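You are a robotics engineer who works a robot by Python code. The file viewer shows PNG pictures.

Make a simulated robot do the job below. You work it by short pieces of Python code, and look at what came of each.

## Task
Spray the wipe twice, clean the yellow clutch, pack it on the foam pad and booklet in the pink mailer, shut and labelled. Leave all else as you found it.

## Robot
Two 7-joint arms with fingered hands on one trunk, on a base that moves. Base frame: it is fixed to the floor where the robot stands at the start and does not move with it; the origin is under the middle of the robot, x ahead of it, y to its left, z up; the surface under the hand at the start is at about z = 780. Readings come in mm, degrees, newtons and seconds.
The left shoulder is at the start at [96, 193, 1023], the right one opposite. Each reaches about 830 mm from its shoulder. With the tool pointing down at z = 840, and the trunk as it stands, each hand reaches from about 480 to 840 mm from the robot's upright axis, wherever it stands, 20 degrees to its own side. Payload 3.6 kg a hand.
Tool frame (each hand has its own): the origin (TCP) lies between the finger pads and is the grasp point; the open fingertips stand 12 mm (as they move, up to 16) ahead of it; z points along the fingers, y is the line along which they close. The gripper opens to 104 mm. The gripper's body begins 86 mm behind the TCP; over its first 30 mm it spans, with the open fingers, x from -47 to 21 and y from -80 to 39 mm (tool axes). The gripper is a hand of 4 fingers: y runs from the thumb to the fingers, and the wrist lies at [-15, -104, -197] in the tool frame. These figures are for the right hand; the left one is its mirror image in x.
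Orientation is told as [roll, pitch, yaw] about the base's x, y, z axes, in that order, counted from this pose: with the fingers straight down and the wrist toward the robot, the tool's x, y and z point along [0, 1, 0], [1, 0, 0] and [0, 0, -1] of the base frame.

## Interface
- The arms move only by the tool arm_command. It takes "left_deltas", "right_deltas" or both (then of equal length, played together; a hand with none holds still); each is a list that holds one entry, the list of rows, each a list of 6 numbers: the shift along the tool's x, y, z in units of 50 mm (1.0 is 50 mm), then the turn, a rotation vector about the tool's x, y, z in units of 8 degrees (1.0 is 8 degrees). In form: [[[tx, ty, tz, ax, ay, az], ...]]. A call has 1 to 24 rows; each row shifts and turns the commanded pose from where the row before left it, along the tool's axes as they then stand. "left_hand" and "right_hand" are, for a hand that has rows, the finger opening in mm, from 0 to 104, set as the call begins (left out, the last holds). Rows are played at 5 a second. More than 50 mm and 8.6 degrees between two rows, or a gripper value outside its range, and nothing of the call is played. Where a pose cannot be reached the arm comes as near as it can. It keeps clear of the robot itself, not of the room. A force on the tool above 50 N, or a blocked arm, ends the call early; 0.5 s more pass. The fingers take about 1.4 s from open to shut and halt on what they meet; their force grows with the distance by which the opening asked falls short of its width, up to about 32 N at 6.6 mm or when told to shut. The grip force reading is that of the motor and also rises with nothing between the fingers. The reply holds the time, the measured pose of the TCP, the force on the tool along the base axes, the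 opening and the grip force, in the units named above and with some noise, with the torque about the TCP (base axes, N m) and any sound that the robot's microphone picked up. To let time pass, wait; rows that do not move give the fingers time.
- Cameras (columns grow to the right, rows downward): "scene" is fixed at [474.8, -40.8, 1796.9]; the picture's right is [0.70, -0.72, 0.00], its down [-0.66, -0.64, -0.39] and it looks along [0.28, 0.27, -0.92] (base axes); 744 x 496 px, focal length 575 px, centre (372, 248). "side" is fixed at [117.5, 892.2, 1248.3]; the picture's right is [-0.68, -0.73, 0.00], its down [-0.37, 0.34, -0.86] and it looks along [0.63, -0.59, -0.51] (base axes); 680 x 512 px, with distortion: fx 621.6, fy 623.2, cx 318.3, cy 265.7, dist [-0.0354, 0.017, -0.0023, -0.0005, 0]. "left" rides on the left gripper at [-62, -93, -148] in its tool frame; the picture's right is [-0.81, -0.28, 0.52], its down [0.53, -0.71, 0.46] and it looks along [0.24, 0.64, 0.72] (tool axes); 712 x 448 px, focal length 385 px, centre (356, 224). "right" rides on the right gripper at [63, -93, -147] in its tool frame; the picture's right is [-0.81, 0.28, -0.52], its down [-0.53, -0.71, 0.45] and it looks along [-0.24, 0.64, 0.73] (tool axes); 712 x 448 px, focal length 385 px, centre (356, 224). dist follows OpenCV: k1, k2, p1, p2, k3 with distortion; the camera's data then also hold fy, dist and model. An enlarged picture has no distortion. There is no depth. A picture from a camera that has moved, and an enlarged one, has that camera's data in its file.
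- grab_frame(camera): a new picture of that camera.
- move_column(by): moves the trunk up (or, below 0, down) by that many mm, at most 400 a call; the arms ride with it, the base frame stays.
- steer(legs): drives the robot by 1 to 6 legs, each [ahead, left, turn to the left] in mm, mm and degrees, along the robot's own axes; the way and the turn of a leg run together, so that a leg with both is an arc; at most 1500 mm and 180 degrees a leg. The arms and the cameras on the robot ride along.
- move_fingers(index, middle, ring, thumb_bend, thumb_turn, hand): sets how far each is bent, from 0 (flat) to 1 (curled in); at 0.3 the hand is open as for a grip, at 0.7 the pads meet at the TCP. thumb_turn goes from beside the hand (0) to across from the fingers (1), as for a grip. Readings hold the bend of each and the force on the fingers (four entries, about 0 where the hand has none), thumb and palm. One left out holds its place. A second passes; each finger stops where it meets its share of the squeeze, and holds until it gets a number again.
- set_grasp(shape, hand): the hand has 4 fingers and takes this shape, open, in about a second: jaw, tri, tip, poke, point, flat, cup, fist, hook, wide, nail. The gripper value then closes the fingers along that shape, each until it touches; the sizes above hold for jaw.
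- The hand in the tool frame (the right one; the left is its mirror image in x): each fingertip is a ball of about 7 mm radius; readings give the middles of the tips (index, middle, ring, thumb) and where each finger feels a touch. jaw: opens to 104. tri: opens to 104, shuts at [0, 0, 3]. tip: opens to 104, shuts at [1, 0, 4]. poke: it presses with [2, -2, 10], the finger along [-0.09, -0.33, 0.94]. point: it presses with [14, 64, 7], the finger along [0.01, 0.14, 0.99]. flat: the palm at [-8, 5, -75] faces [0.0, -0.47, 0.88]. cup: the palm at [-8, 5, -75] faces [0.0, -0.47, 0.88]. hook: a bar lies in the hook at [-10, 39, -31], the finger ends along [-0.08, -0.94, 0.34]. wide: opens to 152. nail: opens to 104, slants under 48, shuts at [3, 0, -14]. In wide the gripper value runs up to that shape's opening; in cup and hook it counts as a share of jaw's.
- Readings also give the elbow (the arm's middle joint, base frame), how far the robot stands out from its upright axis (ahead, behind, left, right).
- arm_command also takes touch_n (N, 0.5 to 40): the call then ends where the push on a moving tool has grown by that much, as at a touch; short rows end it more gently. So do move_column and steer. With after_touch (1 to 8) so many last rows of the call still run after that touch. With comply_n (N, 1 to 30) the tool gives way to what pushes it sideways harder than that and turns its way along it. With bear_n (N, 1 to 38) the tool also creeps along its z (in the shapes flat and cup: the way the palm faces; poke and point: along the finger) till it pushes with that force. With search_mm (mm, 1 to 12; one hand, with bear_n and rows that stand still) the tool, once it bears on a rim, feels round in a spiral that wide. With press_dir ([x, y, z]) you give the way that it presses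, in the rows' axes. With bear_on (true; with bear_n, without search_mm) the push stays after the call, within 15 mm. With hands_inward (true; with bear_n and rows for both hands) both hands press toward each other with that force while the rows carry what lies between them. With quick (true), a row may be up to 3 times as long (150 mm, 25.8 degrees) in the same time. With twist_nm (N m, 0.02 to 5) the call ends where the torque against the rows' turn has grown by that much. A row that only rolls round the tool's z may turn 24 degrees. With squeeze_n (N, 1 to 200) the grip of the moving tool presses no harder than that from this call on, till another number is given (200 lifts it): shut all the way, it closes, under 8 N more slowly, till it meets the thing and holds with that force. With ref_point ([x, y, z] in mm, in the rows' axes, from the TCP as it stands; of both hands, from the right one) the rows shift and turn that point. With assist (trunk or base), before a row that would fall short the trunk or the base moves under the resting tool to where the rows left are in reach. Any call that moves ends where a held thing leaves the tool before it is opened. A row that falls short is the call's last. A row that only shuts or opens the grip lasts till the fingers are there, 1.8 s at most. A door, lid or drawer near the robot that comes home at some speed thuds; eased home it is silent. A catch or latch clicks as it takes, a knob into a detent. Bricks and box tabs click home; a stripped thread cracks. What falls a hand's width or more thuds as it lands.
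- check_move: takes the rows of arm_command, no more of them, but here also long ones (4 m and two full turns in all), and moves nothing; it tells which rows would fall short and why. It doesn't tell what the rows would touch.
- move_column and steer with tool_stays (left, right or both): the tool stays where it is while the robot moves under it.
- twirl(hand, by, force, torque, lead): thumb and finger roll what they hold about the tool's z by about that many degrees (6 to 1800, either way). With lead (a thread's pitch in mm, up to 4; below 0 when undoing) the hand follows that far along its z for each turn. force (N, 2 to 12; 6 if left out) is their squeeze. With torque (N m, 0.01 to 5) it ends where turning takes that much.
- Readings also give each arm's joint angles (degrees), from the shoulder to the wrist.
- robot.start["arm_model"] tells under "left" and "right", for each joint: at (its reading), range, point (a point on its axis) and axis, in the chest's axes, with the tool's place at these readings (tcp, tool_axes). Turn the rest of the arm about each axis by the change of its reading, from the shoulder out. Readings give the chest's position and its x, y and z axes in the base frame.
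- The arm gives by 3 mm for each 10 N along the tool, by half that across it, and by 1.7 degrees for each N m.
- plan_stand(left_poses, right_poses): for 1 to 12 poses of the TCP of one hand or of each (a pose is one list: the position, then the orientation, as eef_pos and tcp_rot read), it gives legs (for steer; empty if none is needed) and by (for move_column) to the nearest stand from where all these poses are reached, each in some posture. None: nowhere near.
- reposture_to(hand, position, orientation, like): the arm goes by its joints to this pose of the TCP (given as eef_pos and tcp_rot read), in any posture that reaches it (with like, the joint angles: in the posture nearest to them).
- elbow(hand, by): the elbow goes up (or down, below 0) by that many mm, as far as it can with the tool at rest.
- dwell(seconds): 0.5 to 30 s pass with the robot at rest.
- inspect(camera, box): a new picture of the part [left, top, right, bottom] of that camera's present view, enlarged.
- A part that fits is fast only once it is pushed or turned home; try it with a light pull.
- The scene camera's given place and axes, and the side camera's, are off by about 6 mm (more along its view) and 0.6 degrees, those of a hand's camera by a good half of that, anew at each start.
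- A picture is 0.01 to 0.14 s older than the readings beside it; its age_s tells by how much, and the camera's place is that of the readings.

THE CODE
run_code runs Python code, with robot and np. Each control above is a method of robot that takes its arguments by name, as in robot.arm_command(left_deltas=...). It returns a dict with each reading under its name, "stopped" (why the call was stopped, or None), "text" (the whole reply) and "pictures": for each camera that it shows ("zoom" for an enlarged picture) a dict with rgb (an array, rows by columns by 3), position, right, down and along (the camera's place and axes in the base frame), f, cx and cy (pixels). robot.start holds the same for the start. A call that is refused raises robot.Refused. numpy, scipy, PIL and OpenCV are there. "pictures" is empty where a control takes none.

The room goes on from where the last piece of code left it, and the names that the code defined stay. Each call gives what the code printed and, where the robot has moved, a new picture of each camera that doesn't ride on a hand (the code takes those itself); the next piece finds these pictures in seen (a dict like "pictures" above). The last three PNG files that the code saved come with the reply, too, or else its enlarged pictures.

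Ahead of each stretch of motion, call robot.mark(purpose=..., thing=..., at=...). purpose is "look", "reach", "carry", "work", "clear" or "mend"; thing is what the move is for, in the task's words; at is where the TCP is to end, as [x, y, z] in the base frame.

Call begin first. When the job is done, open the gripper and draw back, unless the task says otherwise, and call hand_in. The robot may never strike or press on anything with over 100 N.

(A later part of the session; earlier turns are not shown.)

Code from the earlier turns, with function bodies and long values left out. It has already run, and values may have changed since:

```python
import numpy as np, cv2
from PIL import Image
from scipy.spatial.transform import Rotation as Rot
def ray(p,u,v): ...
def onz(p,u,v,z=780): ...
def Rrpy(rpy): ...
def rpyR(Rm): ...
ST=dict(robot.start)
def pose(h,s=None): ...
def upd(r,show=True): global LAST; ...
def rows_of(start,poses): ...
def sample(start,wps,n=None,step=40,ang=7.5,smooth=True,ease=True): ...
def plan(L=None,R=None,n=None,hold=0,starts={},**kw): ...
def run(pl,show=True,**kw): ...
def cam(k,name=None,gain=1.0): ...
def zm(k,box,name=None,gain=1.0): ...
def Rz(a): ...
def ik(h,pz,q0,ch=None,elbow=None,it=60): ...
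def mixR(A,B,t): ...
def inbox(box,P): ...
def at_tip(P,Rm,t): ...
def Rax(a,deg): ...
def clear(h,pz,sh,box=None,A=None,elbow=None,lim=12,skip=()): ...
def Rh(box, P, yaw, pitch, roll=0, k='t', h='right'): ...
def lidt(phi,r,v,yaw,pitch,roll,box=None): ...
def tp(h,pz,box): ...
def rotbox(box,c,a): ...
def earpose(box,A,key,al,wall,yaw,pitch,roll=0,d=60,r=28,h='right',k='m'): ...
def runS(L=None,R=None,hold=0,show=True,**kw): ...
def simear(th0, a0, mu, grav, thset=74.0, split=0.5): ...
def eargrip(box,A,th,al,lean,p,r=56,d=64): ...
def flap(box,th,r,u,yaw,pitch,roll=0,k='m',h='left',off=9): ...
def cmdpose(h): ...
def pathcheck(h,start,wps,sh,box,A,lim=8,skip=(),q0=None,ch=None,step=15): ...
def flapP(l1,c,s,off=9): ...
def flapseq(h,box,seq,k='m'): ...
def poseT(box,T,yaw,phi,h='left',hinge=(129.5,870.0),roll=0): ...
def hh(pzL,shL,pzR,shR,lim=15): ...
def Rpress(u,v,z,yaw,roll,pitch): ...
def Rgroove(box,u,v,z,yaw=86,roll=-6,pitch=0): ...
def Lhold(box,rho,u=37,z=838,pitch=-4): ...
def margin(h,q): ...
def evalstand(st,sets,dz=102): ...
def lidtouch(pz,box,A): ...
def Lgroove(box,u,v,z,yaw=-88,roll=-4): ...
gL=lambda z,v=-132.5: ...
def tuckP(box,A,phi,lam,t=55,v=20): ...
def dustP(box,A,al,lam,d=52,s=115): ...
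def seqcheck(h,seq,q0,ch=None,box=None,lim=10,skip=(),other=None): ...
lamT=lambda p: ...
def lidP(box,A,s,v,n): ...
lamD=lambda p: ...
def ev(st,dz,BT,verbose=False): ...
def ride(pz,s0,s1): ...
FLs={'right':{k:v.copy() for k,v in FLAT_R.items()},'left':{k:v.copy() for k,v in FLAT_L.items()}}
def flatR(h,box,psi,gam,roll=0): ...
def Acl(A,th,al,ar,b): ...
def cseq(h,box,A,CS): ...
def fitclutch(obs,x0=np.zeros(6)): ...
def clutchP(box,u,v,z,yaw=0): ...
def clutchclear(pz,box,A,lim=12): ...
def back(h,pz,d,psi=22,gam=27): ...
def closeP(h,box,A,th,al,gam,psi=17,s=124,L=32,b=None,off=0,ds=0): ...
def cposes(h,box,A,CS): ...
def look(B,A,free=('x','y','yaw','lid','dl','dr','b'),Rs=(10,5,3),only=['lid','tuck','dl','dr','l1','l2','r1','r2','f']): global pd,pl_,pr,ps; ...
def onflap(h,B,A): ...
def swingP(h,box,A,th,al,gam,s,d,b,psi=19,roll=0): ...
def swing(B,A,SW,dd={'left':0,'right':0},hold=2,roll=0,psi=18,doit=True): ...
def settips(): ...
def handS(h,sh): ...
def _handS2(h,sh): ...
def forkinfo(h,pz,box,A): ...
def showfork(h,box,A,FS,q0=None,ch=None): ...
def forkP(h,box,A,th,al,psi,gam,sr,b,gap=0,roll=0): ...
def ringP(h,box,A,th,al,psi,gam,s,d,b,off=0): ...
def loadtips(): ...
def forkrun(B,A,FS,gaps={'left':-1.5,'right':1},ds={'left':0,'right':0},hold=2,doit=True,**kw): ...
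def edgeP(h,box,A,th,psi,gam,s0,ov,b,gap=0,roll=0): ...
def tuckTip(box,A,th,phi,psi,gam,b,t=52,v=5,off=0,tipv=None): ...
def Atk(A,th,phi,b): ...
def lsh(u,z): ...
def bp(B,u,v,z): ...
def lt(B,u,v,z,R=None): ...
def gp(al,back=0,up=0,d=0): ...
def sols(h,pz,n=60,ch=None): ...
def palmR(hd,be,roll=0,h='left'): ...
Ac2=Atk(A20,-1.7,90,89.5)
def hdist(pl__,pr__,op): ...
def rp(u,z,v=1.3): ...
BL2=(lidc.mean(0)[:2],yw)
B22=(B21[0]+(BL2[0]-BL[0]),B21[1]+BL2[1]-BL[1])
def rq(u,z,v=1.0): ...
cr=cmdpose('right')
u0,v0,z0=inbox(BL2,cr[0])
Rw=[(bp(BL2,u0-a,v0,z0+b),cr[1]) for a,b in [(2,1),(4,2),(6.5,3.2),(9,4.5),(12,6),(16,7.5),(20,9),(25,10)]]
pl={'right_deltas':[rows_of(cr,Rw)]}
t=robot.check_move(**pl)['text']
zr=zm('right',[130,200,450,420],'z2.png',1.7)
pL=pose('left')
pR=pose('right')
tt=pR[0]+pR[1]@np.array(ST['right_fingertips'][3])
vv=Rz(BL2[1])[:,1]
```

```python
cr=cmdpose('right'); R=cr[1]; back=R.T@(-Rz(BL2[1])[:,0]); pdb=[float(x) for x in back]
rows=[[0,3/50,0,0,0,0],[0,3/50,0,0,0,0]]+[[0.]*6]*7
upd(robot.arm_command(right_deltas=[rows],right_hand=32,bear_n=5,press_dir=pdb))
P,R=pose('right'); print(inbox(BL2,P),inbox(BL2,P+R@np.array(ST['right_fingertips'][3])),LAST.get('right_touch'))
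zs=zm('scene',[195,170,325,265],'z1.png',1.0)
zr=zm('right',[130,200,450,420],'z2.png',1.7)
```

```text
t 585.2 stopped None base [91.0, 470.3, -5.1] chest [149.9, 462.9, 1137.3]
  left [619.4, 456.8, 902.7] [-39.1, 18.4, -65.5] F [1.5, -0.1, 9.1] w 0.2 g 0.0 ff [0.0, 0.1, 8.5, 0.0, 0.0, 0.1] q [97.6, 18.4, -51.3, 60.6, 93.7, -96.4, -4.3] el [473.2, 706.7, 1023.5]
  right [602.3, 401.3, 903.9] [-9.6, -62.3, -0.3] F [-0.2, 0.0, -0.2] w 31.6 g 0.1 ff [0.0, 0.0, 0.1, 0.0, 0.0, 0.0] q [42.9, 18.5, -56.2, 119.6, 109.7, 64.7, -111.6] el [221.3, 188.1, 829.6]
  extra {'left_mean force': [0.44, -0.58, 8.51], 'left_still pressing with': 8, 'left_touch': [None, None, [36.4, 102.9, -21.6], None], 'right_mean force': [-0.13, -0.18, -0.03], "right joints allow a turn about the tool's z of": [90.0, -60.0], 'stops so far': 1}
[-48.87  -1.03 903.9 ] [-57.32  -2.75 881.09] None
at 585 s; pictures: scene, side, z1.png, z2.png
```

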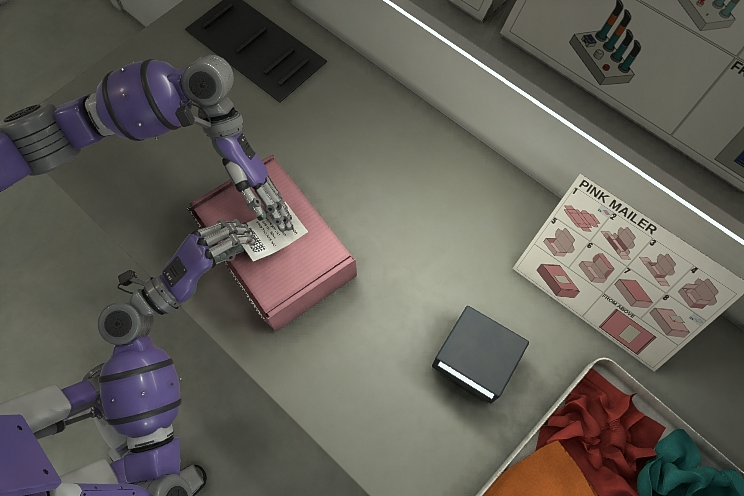

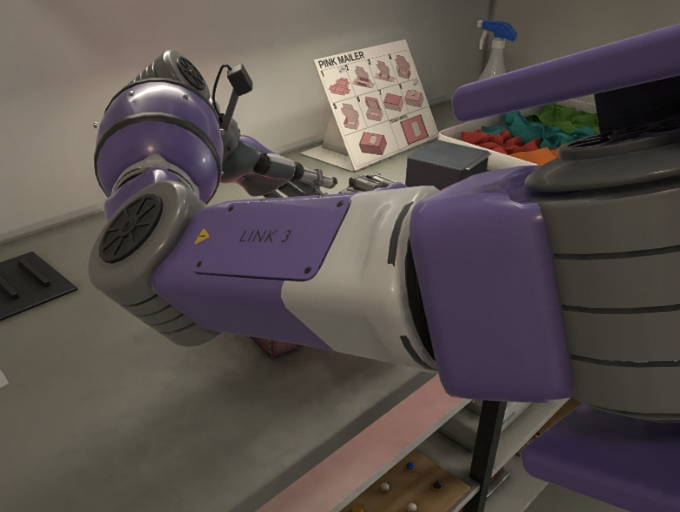

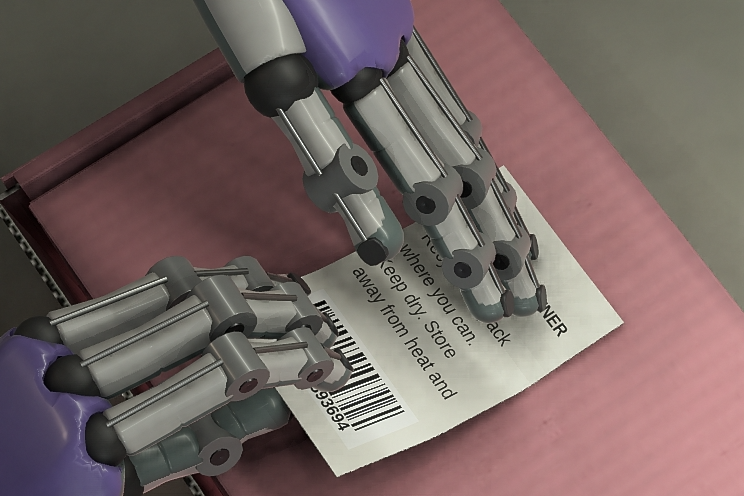

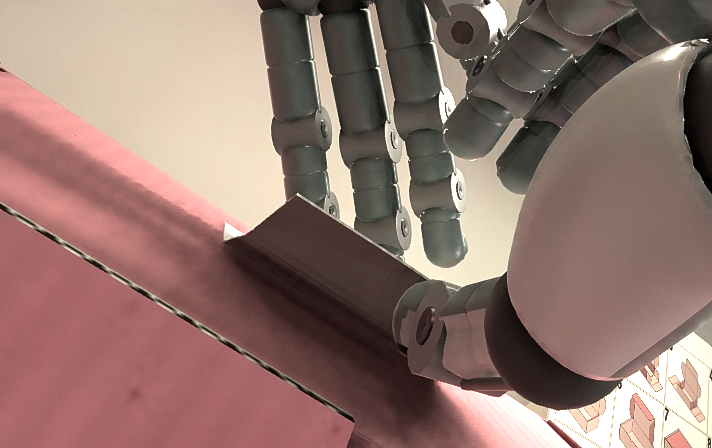

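```python
cr=cmdpose('right'); u0,v0,z0=inbox(BL2,cr[0])
Rw=[(bp(BL2,u0-a,v0,z0+b),cr[1]) for a,b in [(4,0),(9,0.5),(14,1.5),(19,3),(24,5)]]
pl={'right_deltas':[rows_of(cr,Rw)]}
t=robot.check_move(**pl)['text']; assert t.startswith('every'),t
r=run(pl,touch_n=3)
zs=zm('scene',[195,170,325,265],'z1.png',1.0)
zr=zm('right',[130,200,450,420],'z2.png',1.7)
```

```text
t 586.7 stopped None base [91.0, 470.3, -5.1] chest [149.7, 463.0, 1137.3]
  left [619.0, 457.1, 902.6] [-39.4, 18.5, -65.5] F [-0.8, -0.5, 8.8] w 0.2 g 0.1 ff [0.1, 0.0, 8.3, 0.1, 0.1, 0.1] q [97.6, 18.4, -51.3, 60.6, 93.8, -96.5, -4.3] el [473.2, 706.7, 1023.5]
  right [577.1, 405.0, 909.7] [-9.8, -62.4, -0.4] F [-0.3, -0.1, 0.1] w 31.6 g 0.0 ff [0.0, 0.0, 0.0, 0.0, 0.1, 0.1] q [40.1, 18.9, -57.7, 123.4, 107.5, 66.4, -113.5] el [207.9, 185.8, 833.4]
  extra {'left_still pressing with': 8, 'left_touch': [None, None, [37.4, 103.4, -23.5], None], "right joints allow a turn about the tool's z of": [90.0, -60.0], 'stops so far': 1}
at 587 s; pictures: scene, side, z1.png, z2.png
```

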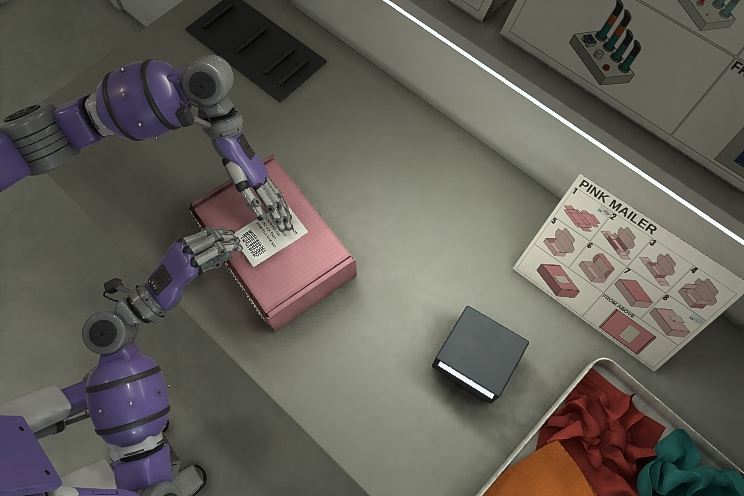

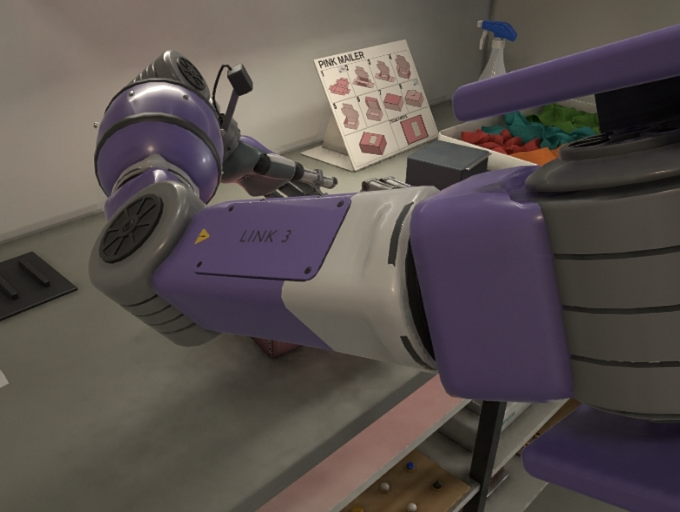

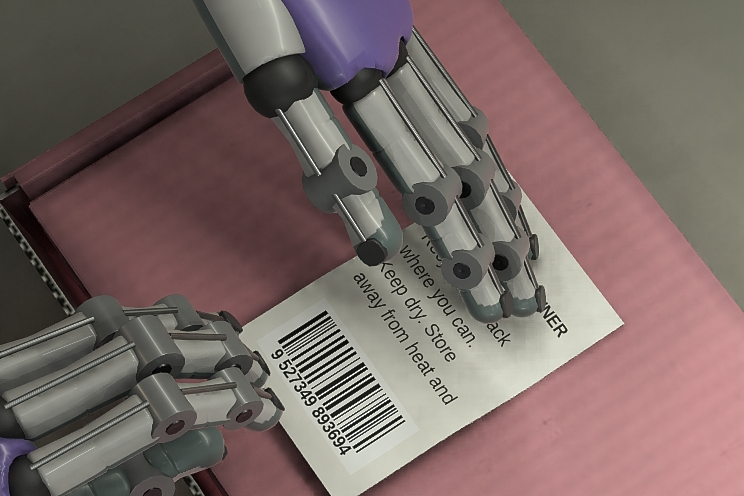

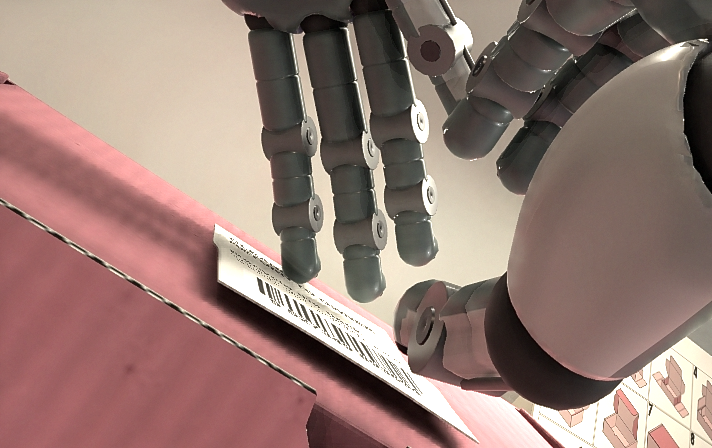

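```python
cc={n:inbox(BL2,onz(zs,u,v,zz)) for n,(u,v,zz) in dict(FR=(624,324,864),FL=(505,167,864),NL=(243,325,866)).items()}
print({k:v.round(1) for k,v in cc.items()})
zb=zm('scene',[170,140,370,340],'z3.png',1.1)
FLs['left']=dict(zip('imrt',np.array(ST['left_fingertips'],float))); print(FLs['left'])
for hd in (-45,-55,-65):
    for ro in (14,18,22):
        R_=palmR(hd+BL2[1],40,ro); print(hd,ro,[(Rz(BL2[1]).T@R_@(FLs['left'][k]-FLs['left']['m'])).round(0).tolist() for k in 'irt'],round(np.degrees(Rot.from_matrix(R_@pose('left')[1].T).magnitude())))
tth=np.array(ST['right_fingertips'][3]); 
for pit in (-55,-45,-35):
    Rs=Rrpy([0,pit,8]); ps_=at_tip(bp(BL2,-52,-88,869),Rs,tth)
    q=np.array(ST['right_joint angles'],float)
    for p_ in sample(pose('right'),[ps_],step=15,ang=4,ease=False): q,e,a,pts=ik('right',p_,q,it=10)
    print(pit,q.round(0),round(e),clear('right',ps_,32,B22,Ac2,pts[3],lim=6))
    X,N=handS('right',32); Xw=X[:,:3]@ps_[1].T+ps_[0]; print([(inbox(BL2,x).round(0).tolist(),round(r)) for x,r in zip(Xw[N=='t'][::3],X[N=='t'][::3,3])])
```

```text
{'FR': array([ 55.7, -40.2, 864. ]), 'FL': array([ 56.3,  34.8, 864. ]), 'NL': array([-49.1,  36.4, 866. ])}
{'i': array([-11.2,  97.5, -25. ]), 'm': array([ 10.7, 106.7, -20.4]), 'r': array([ 33.2,  96.7, -24.5]), 't': array([-40.2,  56.1, -47.7])}
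-45 14 [[-18.0, -12.0, 10.0], [6.0, 24.0, 2.0], [-60.0, -9.0, 47.0]] 30
-45 18 [[-17.0, -12.0, 12.0], [5.0, 24.0, 1.0], [-58.0, -10.0, 49.0]] 28
-45 22 [[-16.0, -12.0, 13.0], [4.0, 25.0, -0.0], [-56.0, -11.0, 52.0]] 27
-55 14 [[-20.0, -8.0, 10.0], [11.0, 23.0, 2.0], [-61.0, 1.0, 47.0]] 28
-55 18 [[-19.0, -9.0, 12.0], [10.0, 23.0, 1.0], [-59.0, -0.0, 49.0]] 25
-55 22 [[-18.0, -9.0, 13.0], [9.0, 23.0, -0.0], [-57.0, -1.0, 52.0]] 23
-65 14 [[-21.0, -5.0, 10.0], [14.0, 20.0, 2.0], [-60.0, 12.0, 47.0]] 30
-65 18 [[-21.0, -5.0, 12.0], [13.0, 21.0, 1.0], [-58.0, 10.0, 49.0]] 26
-65 22 [[-20.0, -6.0, 13.0], [12.0, 22.0, -0.0], [-56.0, 9.0, 52.0]] 22
-55 [ 41.  47. -46. 129. 133.  45. -98.] 0 ['lid:t -0']
[([-124.0, -108.0, 908.0], 17), ([-108.0, -105.0, 898.0], 14), ([-98.0, -102.0, 890.0], 12), ([-82.0, -97.0, 883.0], 11), ([-72.0, -94.0, 877.0], 10), ([-52.0, -88.0, 869.0], 8)]
-45 [  46.   46.  -44.  132.  156.   51. -114.] 0 ['lid:t -0']
[([-117.0, -106.0, 921.0], 17), ([-103.0, -103.0, 907.0], 14), ([-94.0, -101.0, 898.0], 12), ([-79.0, -97.0, 888.0], 11), ([-70.0, -94.0, 881.0], 10), ([-52.0, -88.0, 869.0], 8)]
-35 [  56.   48.  -48.  133.  164.   61. -120.] 32 ['lid:t -0']
[([-107.0, -103.0, 932.0], 17), ([-96.0, -101.0, 916.0], 14), ([-88.0, -99.0, 905.0], 12), ([-76.0, -95.0, 893.0], 11), ([-68.0, -93.0, 884.0], 10), ([-52.0, -88.0, 869.0], 8)]
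at 587 s; pictures: z3.png
```

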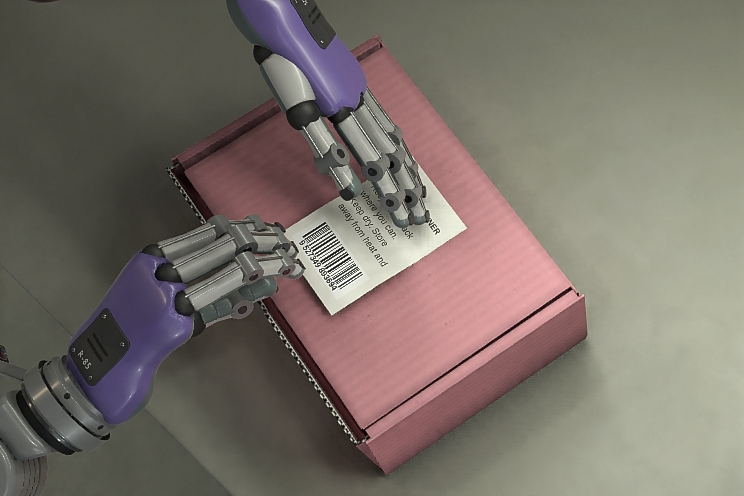

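```python
cl=cmdpose('left'); cr=cmdpose('right'); mt=FLs['left']['m']; XL,NL=handS('left','flat')
RLs=palmR(-55+BL2[1],40,19); Rs=Rrpy([0,-50,6])
Lw=[(pose('left')[0]+np.array([0,0,9.]),cl[1]),at_tip(bp(BL2,38,2,879),RLs,mt)]
Rw=[at_tip(bp(BL2,-80,-45,892),mixR(cr[1],Rs,.4),tth),at_tip(bp(BL2,-60,-84,886),mixR(cr[1],Rs,.85),tth),at_tip(bp(BL2,-50,-90,874),Rs,tth)]
a=sample(cl,Lw,n=6); b=sample(cr,Rw,n=6); print([hdist(x,y,32)[0] for x,y in zip(a,b)],[clear('right',y,32,B22,Ac2,lim=4) for y in b],[clear('left',x,'flat',B22,Ac2,lim=3) for x in a])
sw=[(38,2),(-50,2),(-50,-28),(38,-28)]
print([hdist(at_tip(bp(BL2,u,v,870),RLs,mt),at_tip(bp(BL2,-50,-90,868),Rs,tth),32) for u,v in sw])
pl=plan(Lw,Rw,n=6,starts={'left':cl,'right':cr})
t=robot.check_move(**pl)['text']; assert t.startswith('every'),t
assert min(hdist(x,y,32)[0] for x,y in zip(a,b))>10
robot.mark(purpose='reach',thing='pink mailer (steady it while the label is rubbed on)',at=[float(x) for x in Rw[-1][0]])
run(pl)
R=pose('right')[1]; pdn=[float(x) for x in R.T@np.array([0,0,-1.])]
upd(robot.arm_command(right_deltas=[[[0.]*6]*7],bear_n=8,press_dir=pdn,bear_on=True))
P,R=pose('right'); print(inbox(BL2,P+R@np.array(ST['right_fingertips'][3])))
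zb=zm('scene',[170,140,370,340],'z1.png',1.1)
zr=zm('right',[60,150,450,420],'z2.png',1.5)
```

```text
[47, 45, 48, 53, 60, 62] [[], [], [], [], [], []] [[], [], [], [], [], []]
[(62, np.str_('t'), np.str_('i')), (70, np.str_('i'), np.str_('t')), (41, np.str_('i'), np.str_('t')), (32, np.str_('t'), np.str_('i'))]
t 588.3 stopped None base [91.0, 470.4, -5.1] chest [150.6, 464.6, 1137.2]
  left [613.1, 471.3, 885.6] [-14.8, 13.8, -55.0] F [-0.1, -0.4, 0.1] w 0.2 g 0.1 ff [0.0, 0.0, 0.0, 0.1, 0.0, 0.1] q [92.8, 29.4, -54.3, 91.4, 76.5, -85.5, 7.8] el [451.7, 764.6, 1009.6]
  right [601.3, 313.9, 895.4] [0.0, -50.3, 6.0] F [0.8, 1.0, 0.1] w 31.6 g 0.0 ff [0.0, 0.0, 0.1, 0.0, 0.0, 0.0] q [42.9, 45.6, -43.9, 131.7, 145.2, 49.6, -107.9] el [199.0, 58.3, 904.0]
  extra {"left joints allow a turn about the tool's z of": [80.0, -160.0], "right joints allow a turn about the tool's z of": [120.0, -100.0], 'stops so far': 1}
t 590.2 stopped None base [91.0, 470.4, -5.1] chest [150.8, 464.7, 1136.7]
  left [612.7, 471.3, 885.9] [-14.9, 13.7, -55.1] F [-0.6, -0.6, -0.5] w 0.2 g 0.1 ff [0.0, 0.0, 0.0, 0.1, 0.0, 0.1] q [92.8, 29.4, -54.3, 91.2, 76.6, -85.6, 7.7] el [451.8, 763.5, 1007.3]
  right [599.0, 314.7, 888.4] [-0.1, -50.5, 6.3] F [-0.7, 0.1, 8.2] w 31.4 g 0.0 ff [0.0, 0.1, 0.0, 0.0, 8.3, 0.1] q [41.8, 45.4, -44.0, 130.6, 143.0, 48.5, -106.5] el [196.7, 60.8, 901.0]
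  extra {'left_mean force': [-0.11, -0.02, 0.06], 'right_mean force': [-1.68, -0.34, 4.6], 'right_still pressing with': 8, 'right_touch': [None, None, None, [3.9, -23.3, 10.2]], "right joints allow a turn about the tool's z of": [120.0, -100.0], 'stops so far': 1}
[-48.48 -89.86 871.55]
at 590 s; pictures: scene, side, z1.png, z2.png
```

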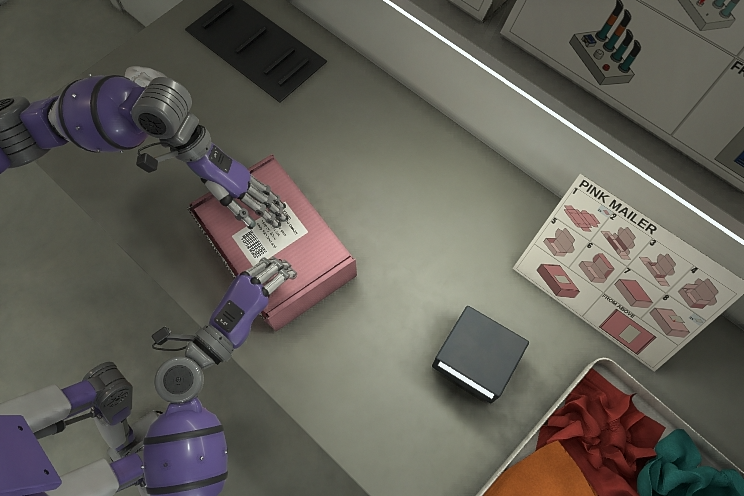

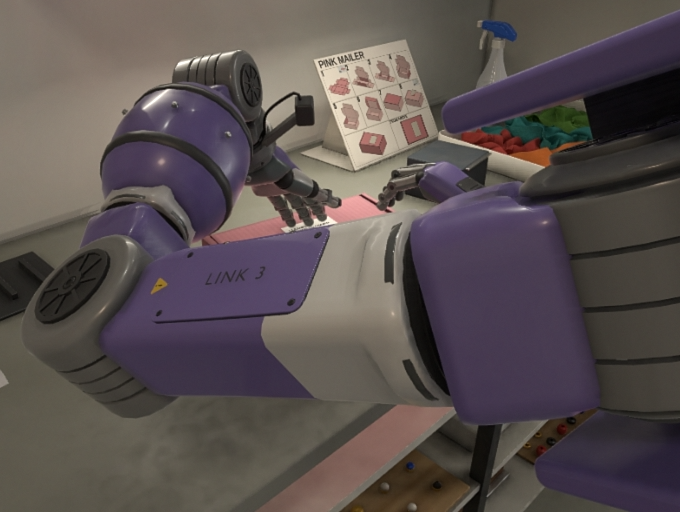

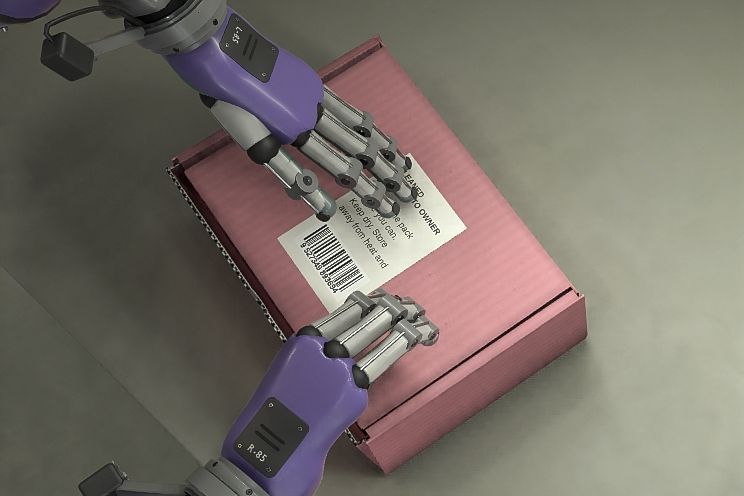

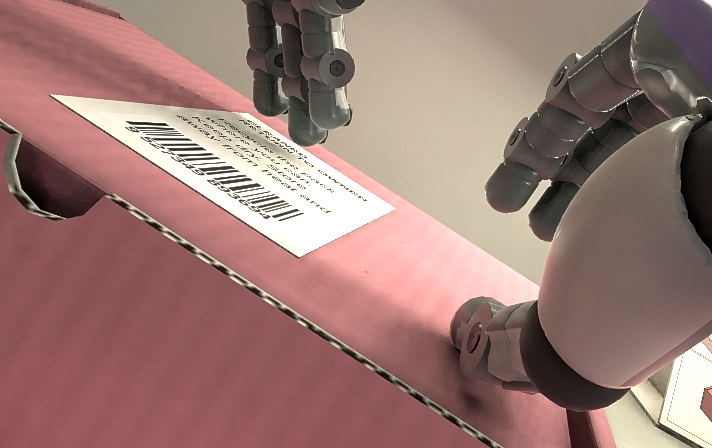

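```python
cl=cmdpose('left'); R=cl[1]; dn=R.T@np.array([0,0,-1.]); pdn=[float(x) for x in dn]
eu=R.T@Rz(BL2[1])[:,0]; ev=R.T@Rz(BL2[1])[:,1]
def rw(a,b,c=0): return [float(x) for x in (eu*a+ev*b+dn*c)/50]+[0.,0.,0.]
r1=[rw(0,0,4),rw(0,0,2)]+[rw(0,0)]*4+[rw(-4,0)]+[rw(-8.4,0,0.25)]*10+[rw(0,0)]+[rw(0,-7.5)]*4
r2=[rw(0,0)]+[rw(8.4,0,-0.25)]*10+[rw(4,0)]
t=robot.check_move(left_deltas=[r1])['text']; assert t.startswith('every'),t
robot.mark(purpose='work',thing='label (rub it on)',at=[float(x) for x in cl[0]+Rz(BL2[1])@np.array([0,-30,-10.])])
r=upd(robot.arm_command(left_deltas=[r1],bear_n=9,press_dir=pdn,bear_on=True))
P,R_=pose('left'); print([inbox(BL2,P+R_@np.array(t)).round(1) for t in ST['left_fingertips']])
zb=zm('scene',[170,140,370,340],'z1.png',1.1)
zr=zm('right',[60,150,450,420],'z2.png',1.5)
```

```text
t 595.1 stopped None base [91.0, 470.4, -5.1] chest [150.1, 465.2, 1137.6]
  left [523.2, 456.6, 872.9] [-14.2, 11.7, -54.0] F [1.5, 4.5, 9.7] w 0.2 g 0.1 ff [0.1, 8.0, 1.0, 0.0, 0.0, 0.0] q [84.4, 34.8, -54.5, 114.8, 70.3, -84.0, 23.5] el [423.3, 791.1, 977.0]
  right [599.8, 314.7, 891.6] [-0.1, -50.7, 6.1] F [1.8, 0.2, 8.5] w 32.4 g 0.0 ff [0.1, 0.0, 0.1, 0.0, 7.5, 0.0] q [42.3, 45.4, -43.9, 130.9, 143.6, 48.9, -106.9] el [195.8, 57.6, 904.0]
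  extra {'left_still pressing with': 9, 'left_touch': [None, [12.6, 107.1, -14.8], [33.9, 98.9, -18.8], None], 'right_still pressing with': 8, 'right_touch': [None, None, None, [2.9, -28.0, 12.0]], "left joints allow a turn about the tool's z of": [170.0, -180.0], 'stops so far': 1}
[array([-67.5, -33.6, 879.6]), array([-50.1, -22.9, 866.6]), array([-39.5,  -2.7, 868.1]), array([-108. ,  -25.1,  916.5])]
at 595 s; pictures: scene, side, z1.png, z2.png
```

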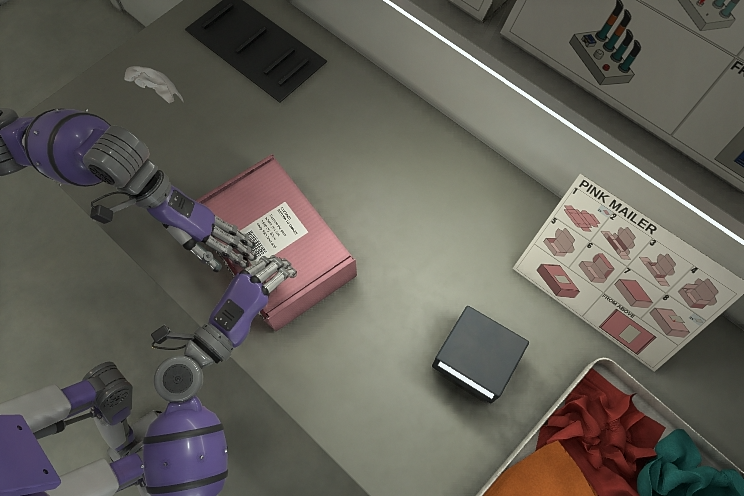

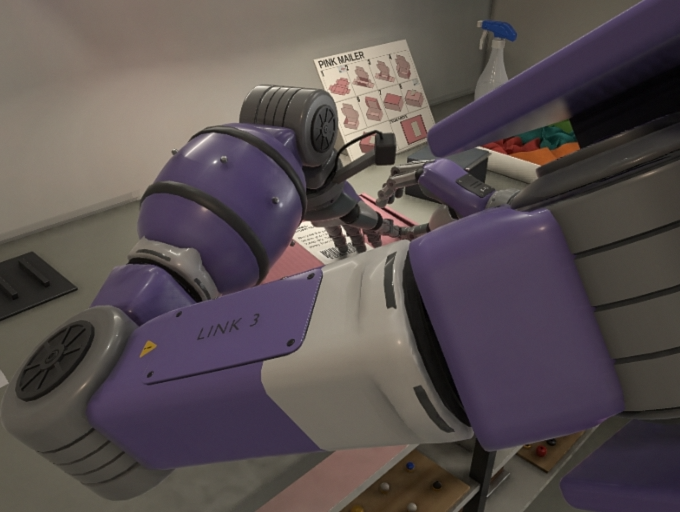

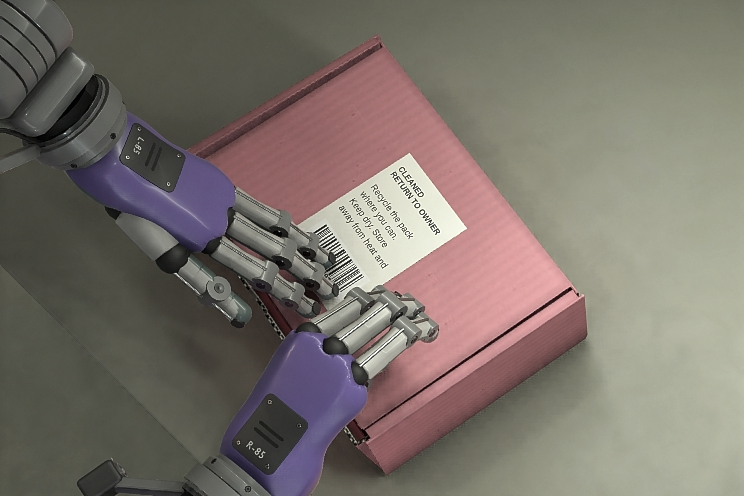

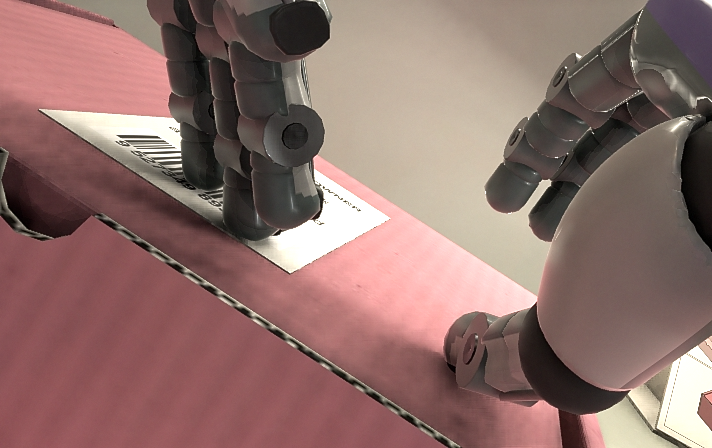

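```python
r2=[rw(4,-2)]+[rw(8.4,0,-0.25)]*10+[rw(3,0),rw(0,0)]
t=robot.check_move(left_deltas=[r2])['text']; assert t.startswith('every'),t
r=upd(robot.arm_command(left_deltas=[r2],bear_n=9,press_dir=pdn))
P,R_=pose('left'); print([inbox(BL2,P+R_@np.array(t)).round(1) for t in ST['left_fingertips']])
zb=zm('scene',[170,140,370,340],'z1.png',1.1)
zr=zm('right',[60,150,450,420],'z2.png',1.5)
```

```text
t 598.2 stopped None base [91.0, 470.3, -5.1] chest [149.6, 464.8, 1137.7]
  left [609.8, 440.0, 875.1] [-14.7, 11.9, -55.5] F [-3.9, 2.0, 9.3] w 0.2 g 0.0 ff [0.0, 5.7, 2.5, 0.1, 0.1, 0.0] q [91.1, 25.4, -54.5, 90.5, 72.9, -83.4, 8.6] el [454.1, 745.4, 996.8]
  right [600.1, 314.2, 890.6] [-0.1, -50.7, 6.1] F [0.1, 0.5, 8.3] w 31.6 g 0.1 ff [0.0, 0.0, 0.0, 0.1, 8.6, 0.1] q [42.1, 45.4, -44.0, 130.8, 143.2, 48.7, -106.7] el [196.0, 58.1, 900.9]
  extra {'left_touch': [None, [10.1, 106.9, -14.5], [35.0, 99.1, -21.2], None], 'right_still pressing with': 8, 'right_touch': [None, None, None, [3.9, -25.9, 11.6]], "left joints allow a turn about the tool's z of": [80.0, -150.0], 'stops so far': 1}
[array([ 18.8, -37.8, 881.4]), array([ 36.2, -29.7, 869.5]), array([ 49. ,  -5.8, 870.4]), array([-21.1, -28.2, 918.7])]
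at 598 s; pictures: scene, side, z1.png, z2.png
```

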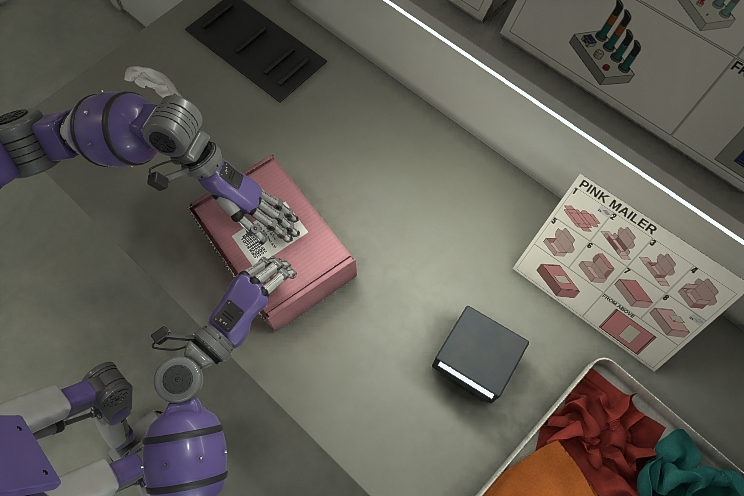

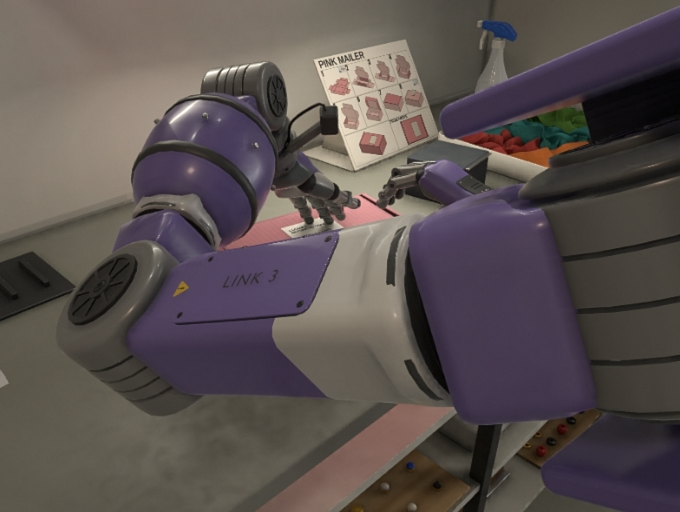

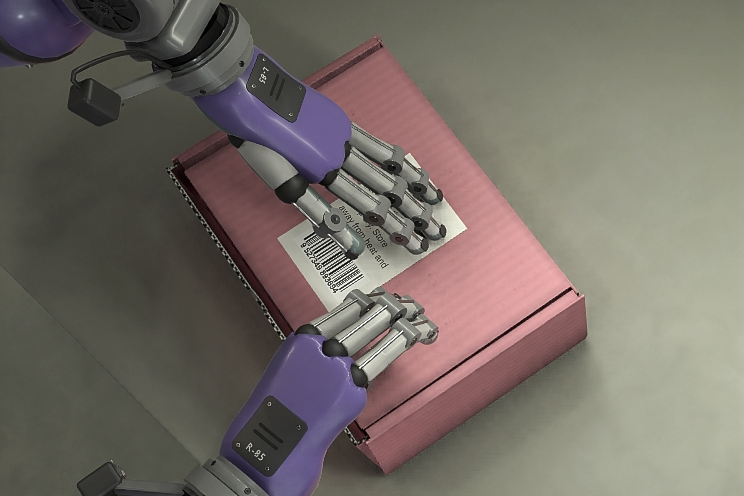

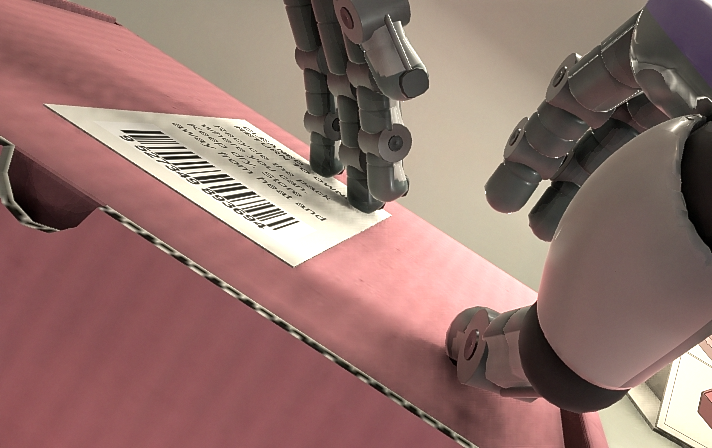

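```python
cl=pose('left'); cr=pose('right')
Lw=[(cl[0]+np.array([-2,4,35.]),cl[1]),(np.array([575,530,965.]),cl[1]),(np.array([530,640,990.]),mixR(cl[1],Rrpy([0,0,-20]),.4))]
Rw=[(cr[0]+np.array([0,-4,42.]),cr[1]),(np.array([595,230,955.]),Rrpy([0,-54,9])),(np.array([570,120,950.]),Rrpy([0,-58,12]))]
a=[Lw[0]]+sample(Lw[0],Lw[1:],n=7); b=[Rw[0]]+sample(Rw[0],Rw[1:],n=7)
a=[(cl[0]+np.array([0,1,14.]),cl[1])]+a; b=[(cr[0]+np.array([0,0,18.]),cr[1])]+b
print([clear('right',y,min(104,32+15*(i+1)),B22,Ac2,lim=8) for i,y in enumerate(b)],[clear('left',x,'flat',B22,Ac2,lim=8) for x in a],clear('left',a[-1],104,B22,Ac2,lim=40))
pl={'left_deltas':[rows_of(cl,a)],'right_deltas':[rows_of(cr,b)]}
t=robot.check_move(**pl)['text']; print(t[:400]); assert t.startswith('every')
robot.mark(purpose='clear',thing='pink mailer',at=[530,640,990])
run(pl,right_hand=104)
upd(robot.set_grasp(shape='jaw',hand='left'))
zb=zm('scene',[170,140,370,340],'z1.png',1.1)
z3=zm('side',[180,170,450,360],'z2.png',1.4)
pl_=cam('left'); pr=cam('right'); Image.fromarray(np.vstack([pl_['rgb'],pr['rgb']])).save('c.png')
```

```text
[[], [], [], [], [], [], [], [], []] [[], [], [], [], [], [], [], [], []] []
every row is in reach
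left fingertips at the last pose, as now bent (base frame): [[602.0, 565.0, 1001.0], [620.0, 575.0, 992.0], [631.0, 599.0, 995.0], [558.0, 568.0, 1033.0]]
right fingertips at the last pose, as now bent (base frame): [[585.0, 129.0, 963.0], [589.0, 113.0, 963.0], [589.0, 95.0, 965.0], [561.0, 118.0, 924.0]]
t 600.5 stopped None base [91.0, 470.3, -5.1] chest [149.5, 464.9, 1136.4]
  left [532.3, 636.8, 990.3] [-7.5, 9.9, -40.2] F [-0.5, -0.1, -0.1] w 0.2 g 0.0 ff [0.0, 0.0, 0.1, 0.0, 0.1, 0.0] q [87.4, 63.3, -33.8, 124.1, 88.7, -91.1, 21.1] el [350.0, 909.9, 1062.0]
  right [569.9, 121.0, 943.2] [-0.4, -57.3, 12.1] F [-0.4, 0.2, -0.5] w 95.5 g 0.1 ff [0.1, 0.0, 0.0, 0.1, 0.1, 0.1] q [2.2, 55.0, 16.4, 123.4, 113.1, 1.8, -57.7] el [68.6, 18.0, 959.6]
  extra {"left joints allow a turn about the tool's z of": [180.0, -170.0], "right joints allow a turn about the tool's z of": [60.0, -220.0], 'stops so far': 1}
t 601.5 stopped None base [91.0, 470.4, -5.1] chest [149.3, 464.9, 1136.5]
  left [531.7, 636.3, 992.3] [-7.4, 9.9, -40.1] F [0.0, -0.3, -0.5] w 99.4 g 0.1 ff [0.0, 0.0, 0.0, 0.0, 0.0, 0.0] q [87.6, 63.1, -33.9, 123.9, 88.8, -91.4, 21.1] el [348.1, 912.4, 1061.2]
  right [570.0, 121.0, 943.4] [-0.4, -57.4, 12.0] F [-0.5, -0.9, -0.7] w 95.5 g 0.0 ff [0.0, 0.1, 0.0, 0.1, 0.0, 0.0] q [2.2, 55.1, 16.4, 123.4, 113.2, 2.0, -57.7] el [68.6, 18.0, 959.6]
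  extra {'stops so far': 1}
at 602 s; pictures: scene, side, z1.png, z2.png, c.png
```

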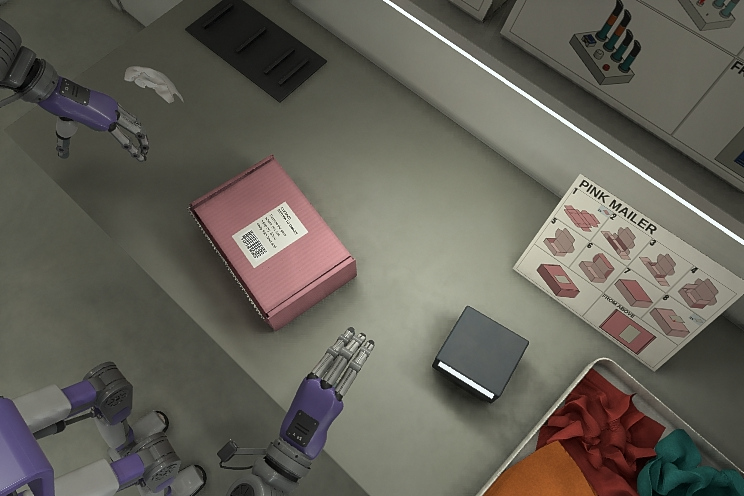

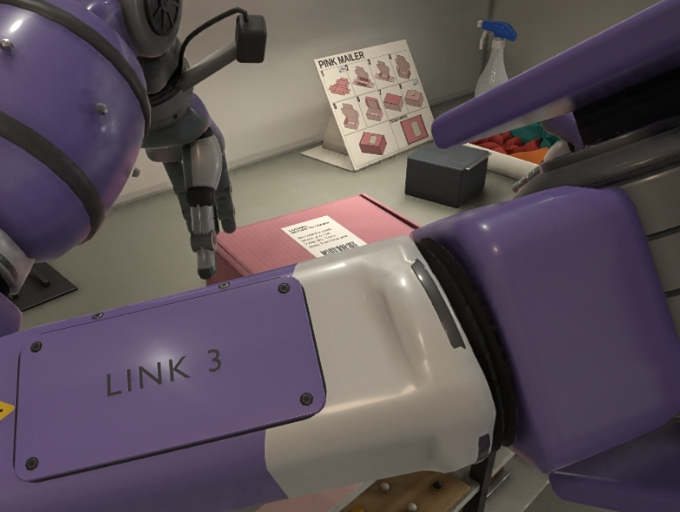

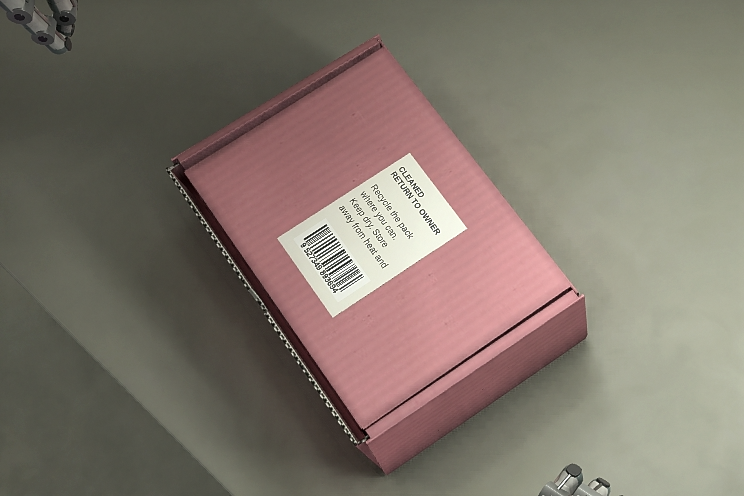

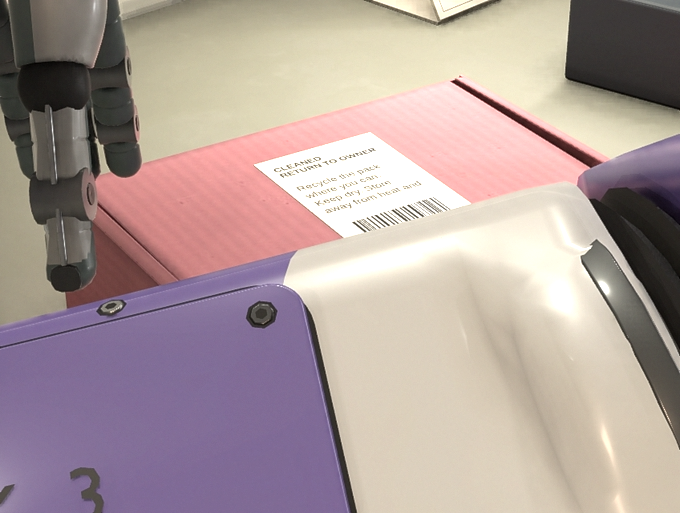

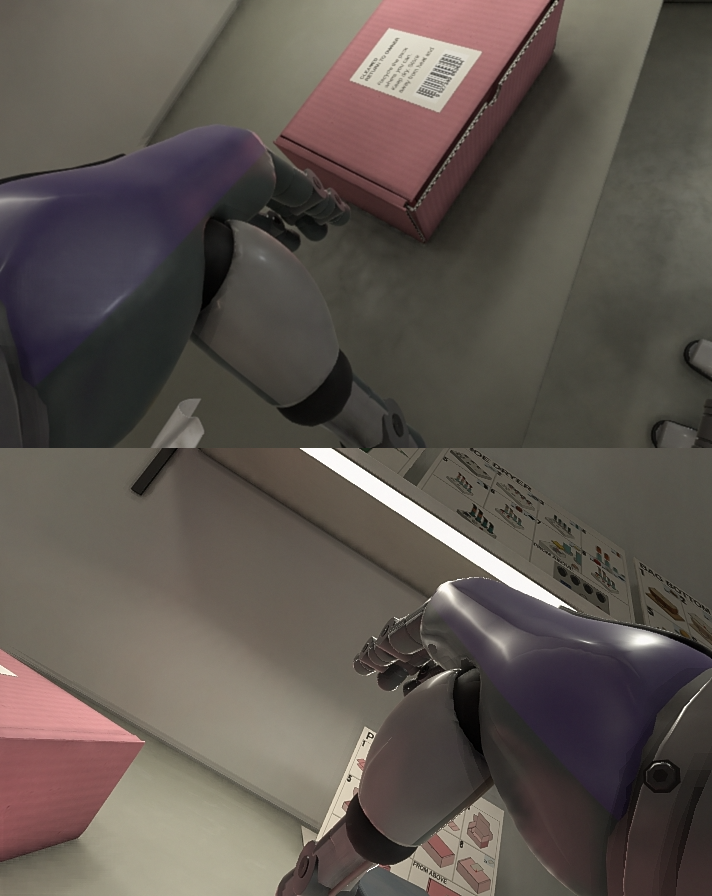

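```python
s0=robot.start['pictures']
ps=cam('scene'); pd=cam('side')
g=lambda a: np.clip(np.asarray(a)*1.35,0,255).astype(np.uint8)
Image.fromarray(np.vstack([g(s0['scene']['rgb']),g(ps['rgb'])])).save('a.png')
Image.fromarray(np.vstack([g(s0['side']['rgb']),g(pd['rgb'])])).save('b.png')
zf=zm('left',[270,0,570,250],'z1.png',1.6)
print({n:inbox(BL2,onz(zb,u,v,zz)).round(1) for n,(u,v,zz) in dict(FL=(410,153,864),FR=(467,228,864),NR=(333,317,862),NL=(277,237,862)).items()})
```

```text
{'FL': array([ 56.4,  35.4, 864. ]), 'FR': array([ 55.8, -40.1, 864. ]), 'NR': array([-58. , -39.8, 862. ]), 'NL': array([-57.4,  36.8, 862. ])}
at 605 s; pictures: a.png, b.png, z1.png
```

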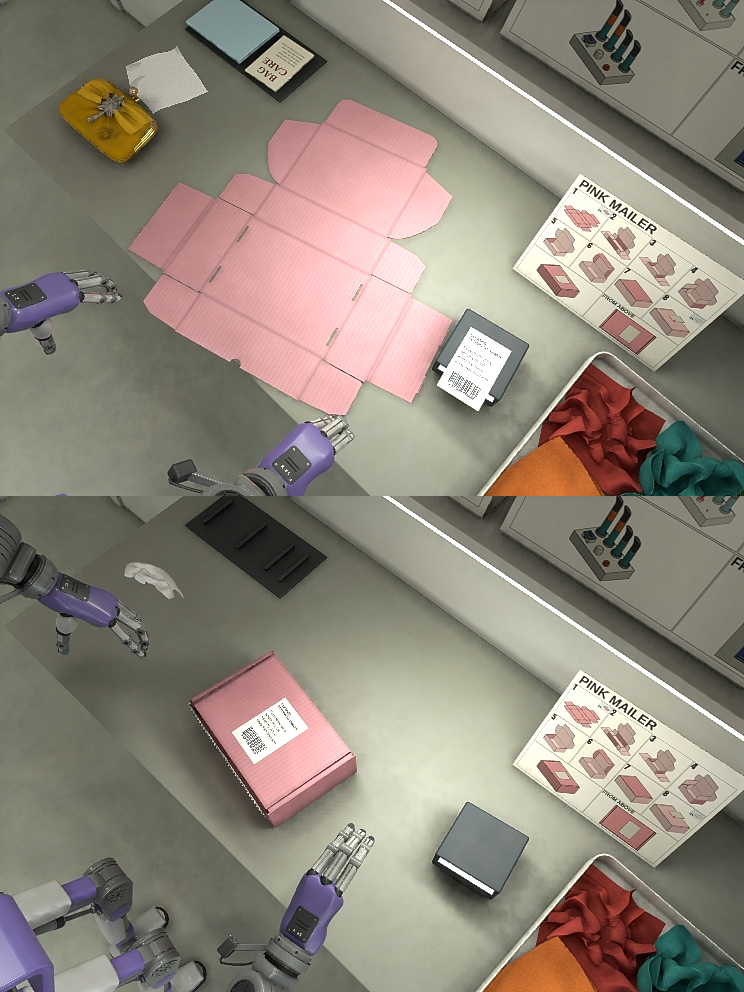

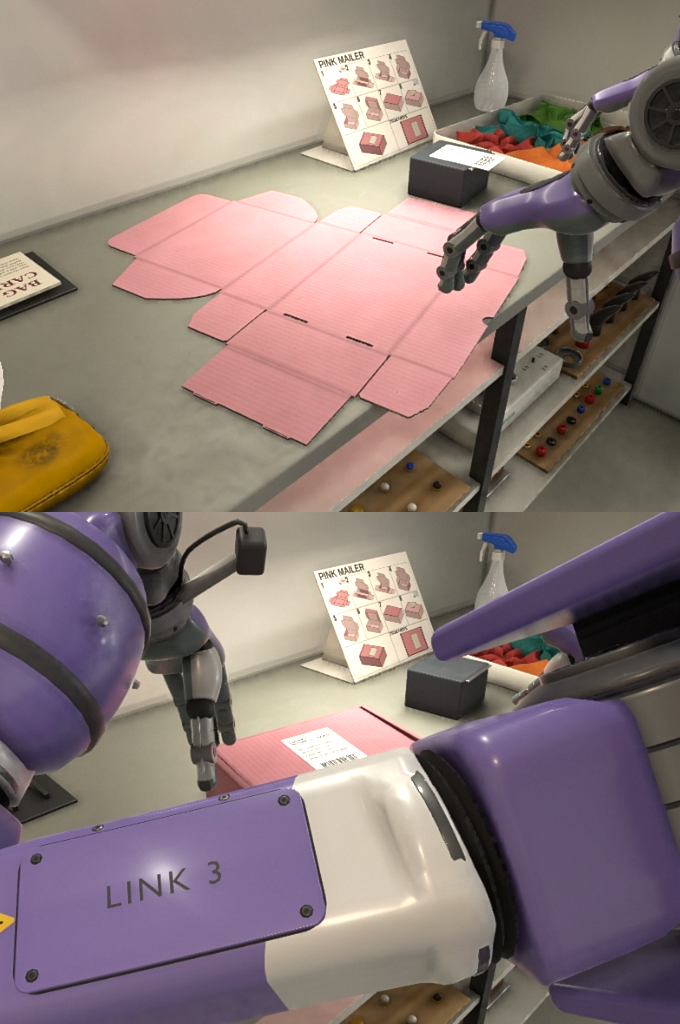

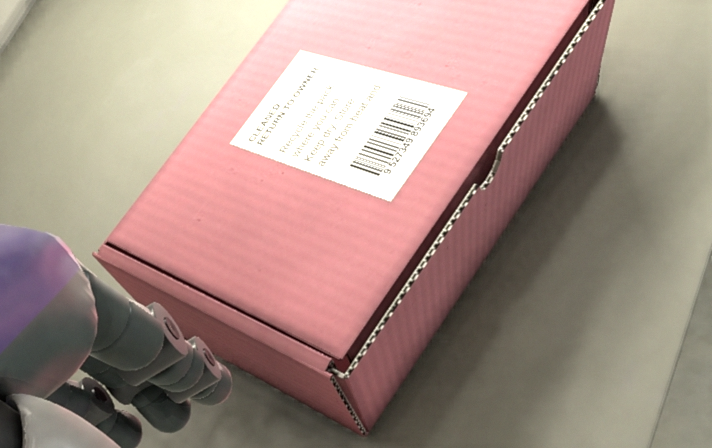

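Request:
hand_in()

```text
Handed in.
```

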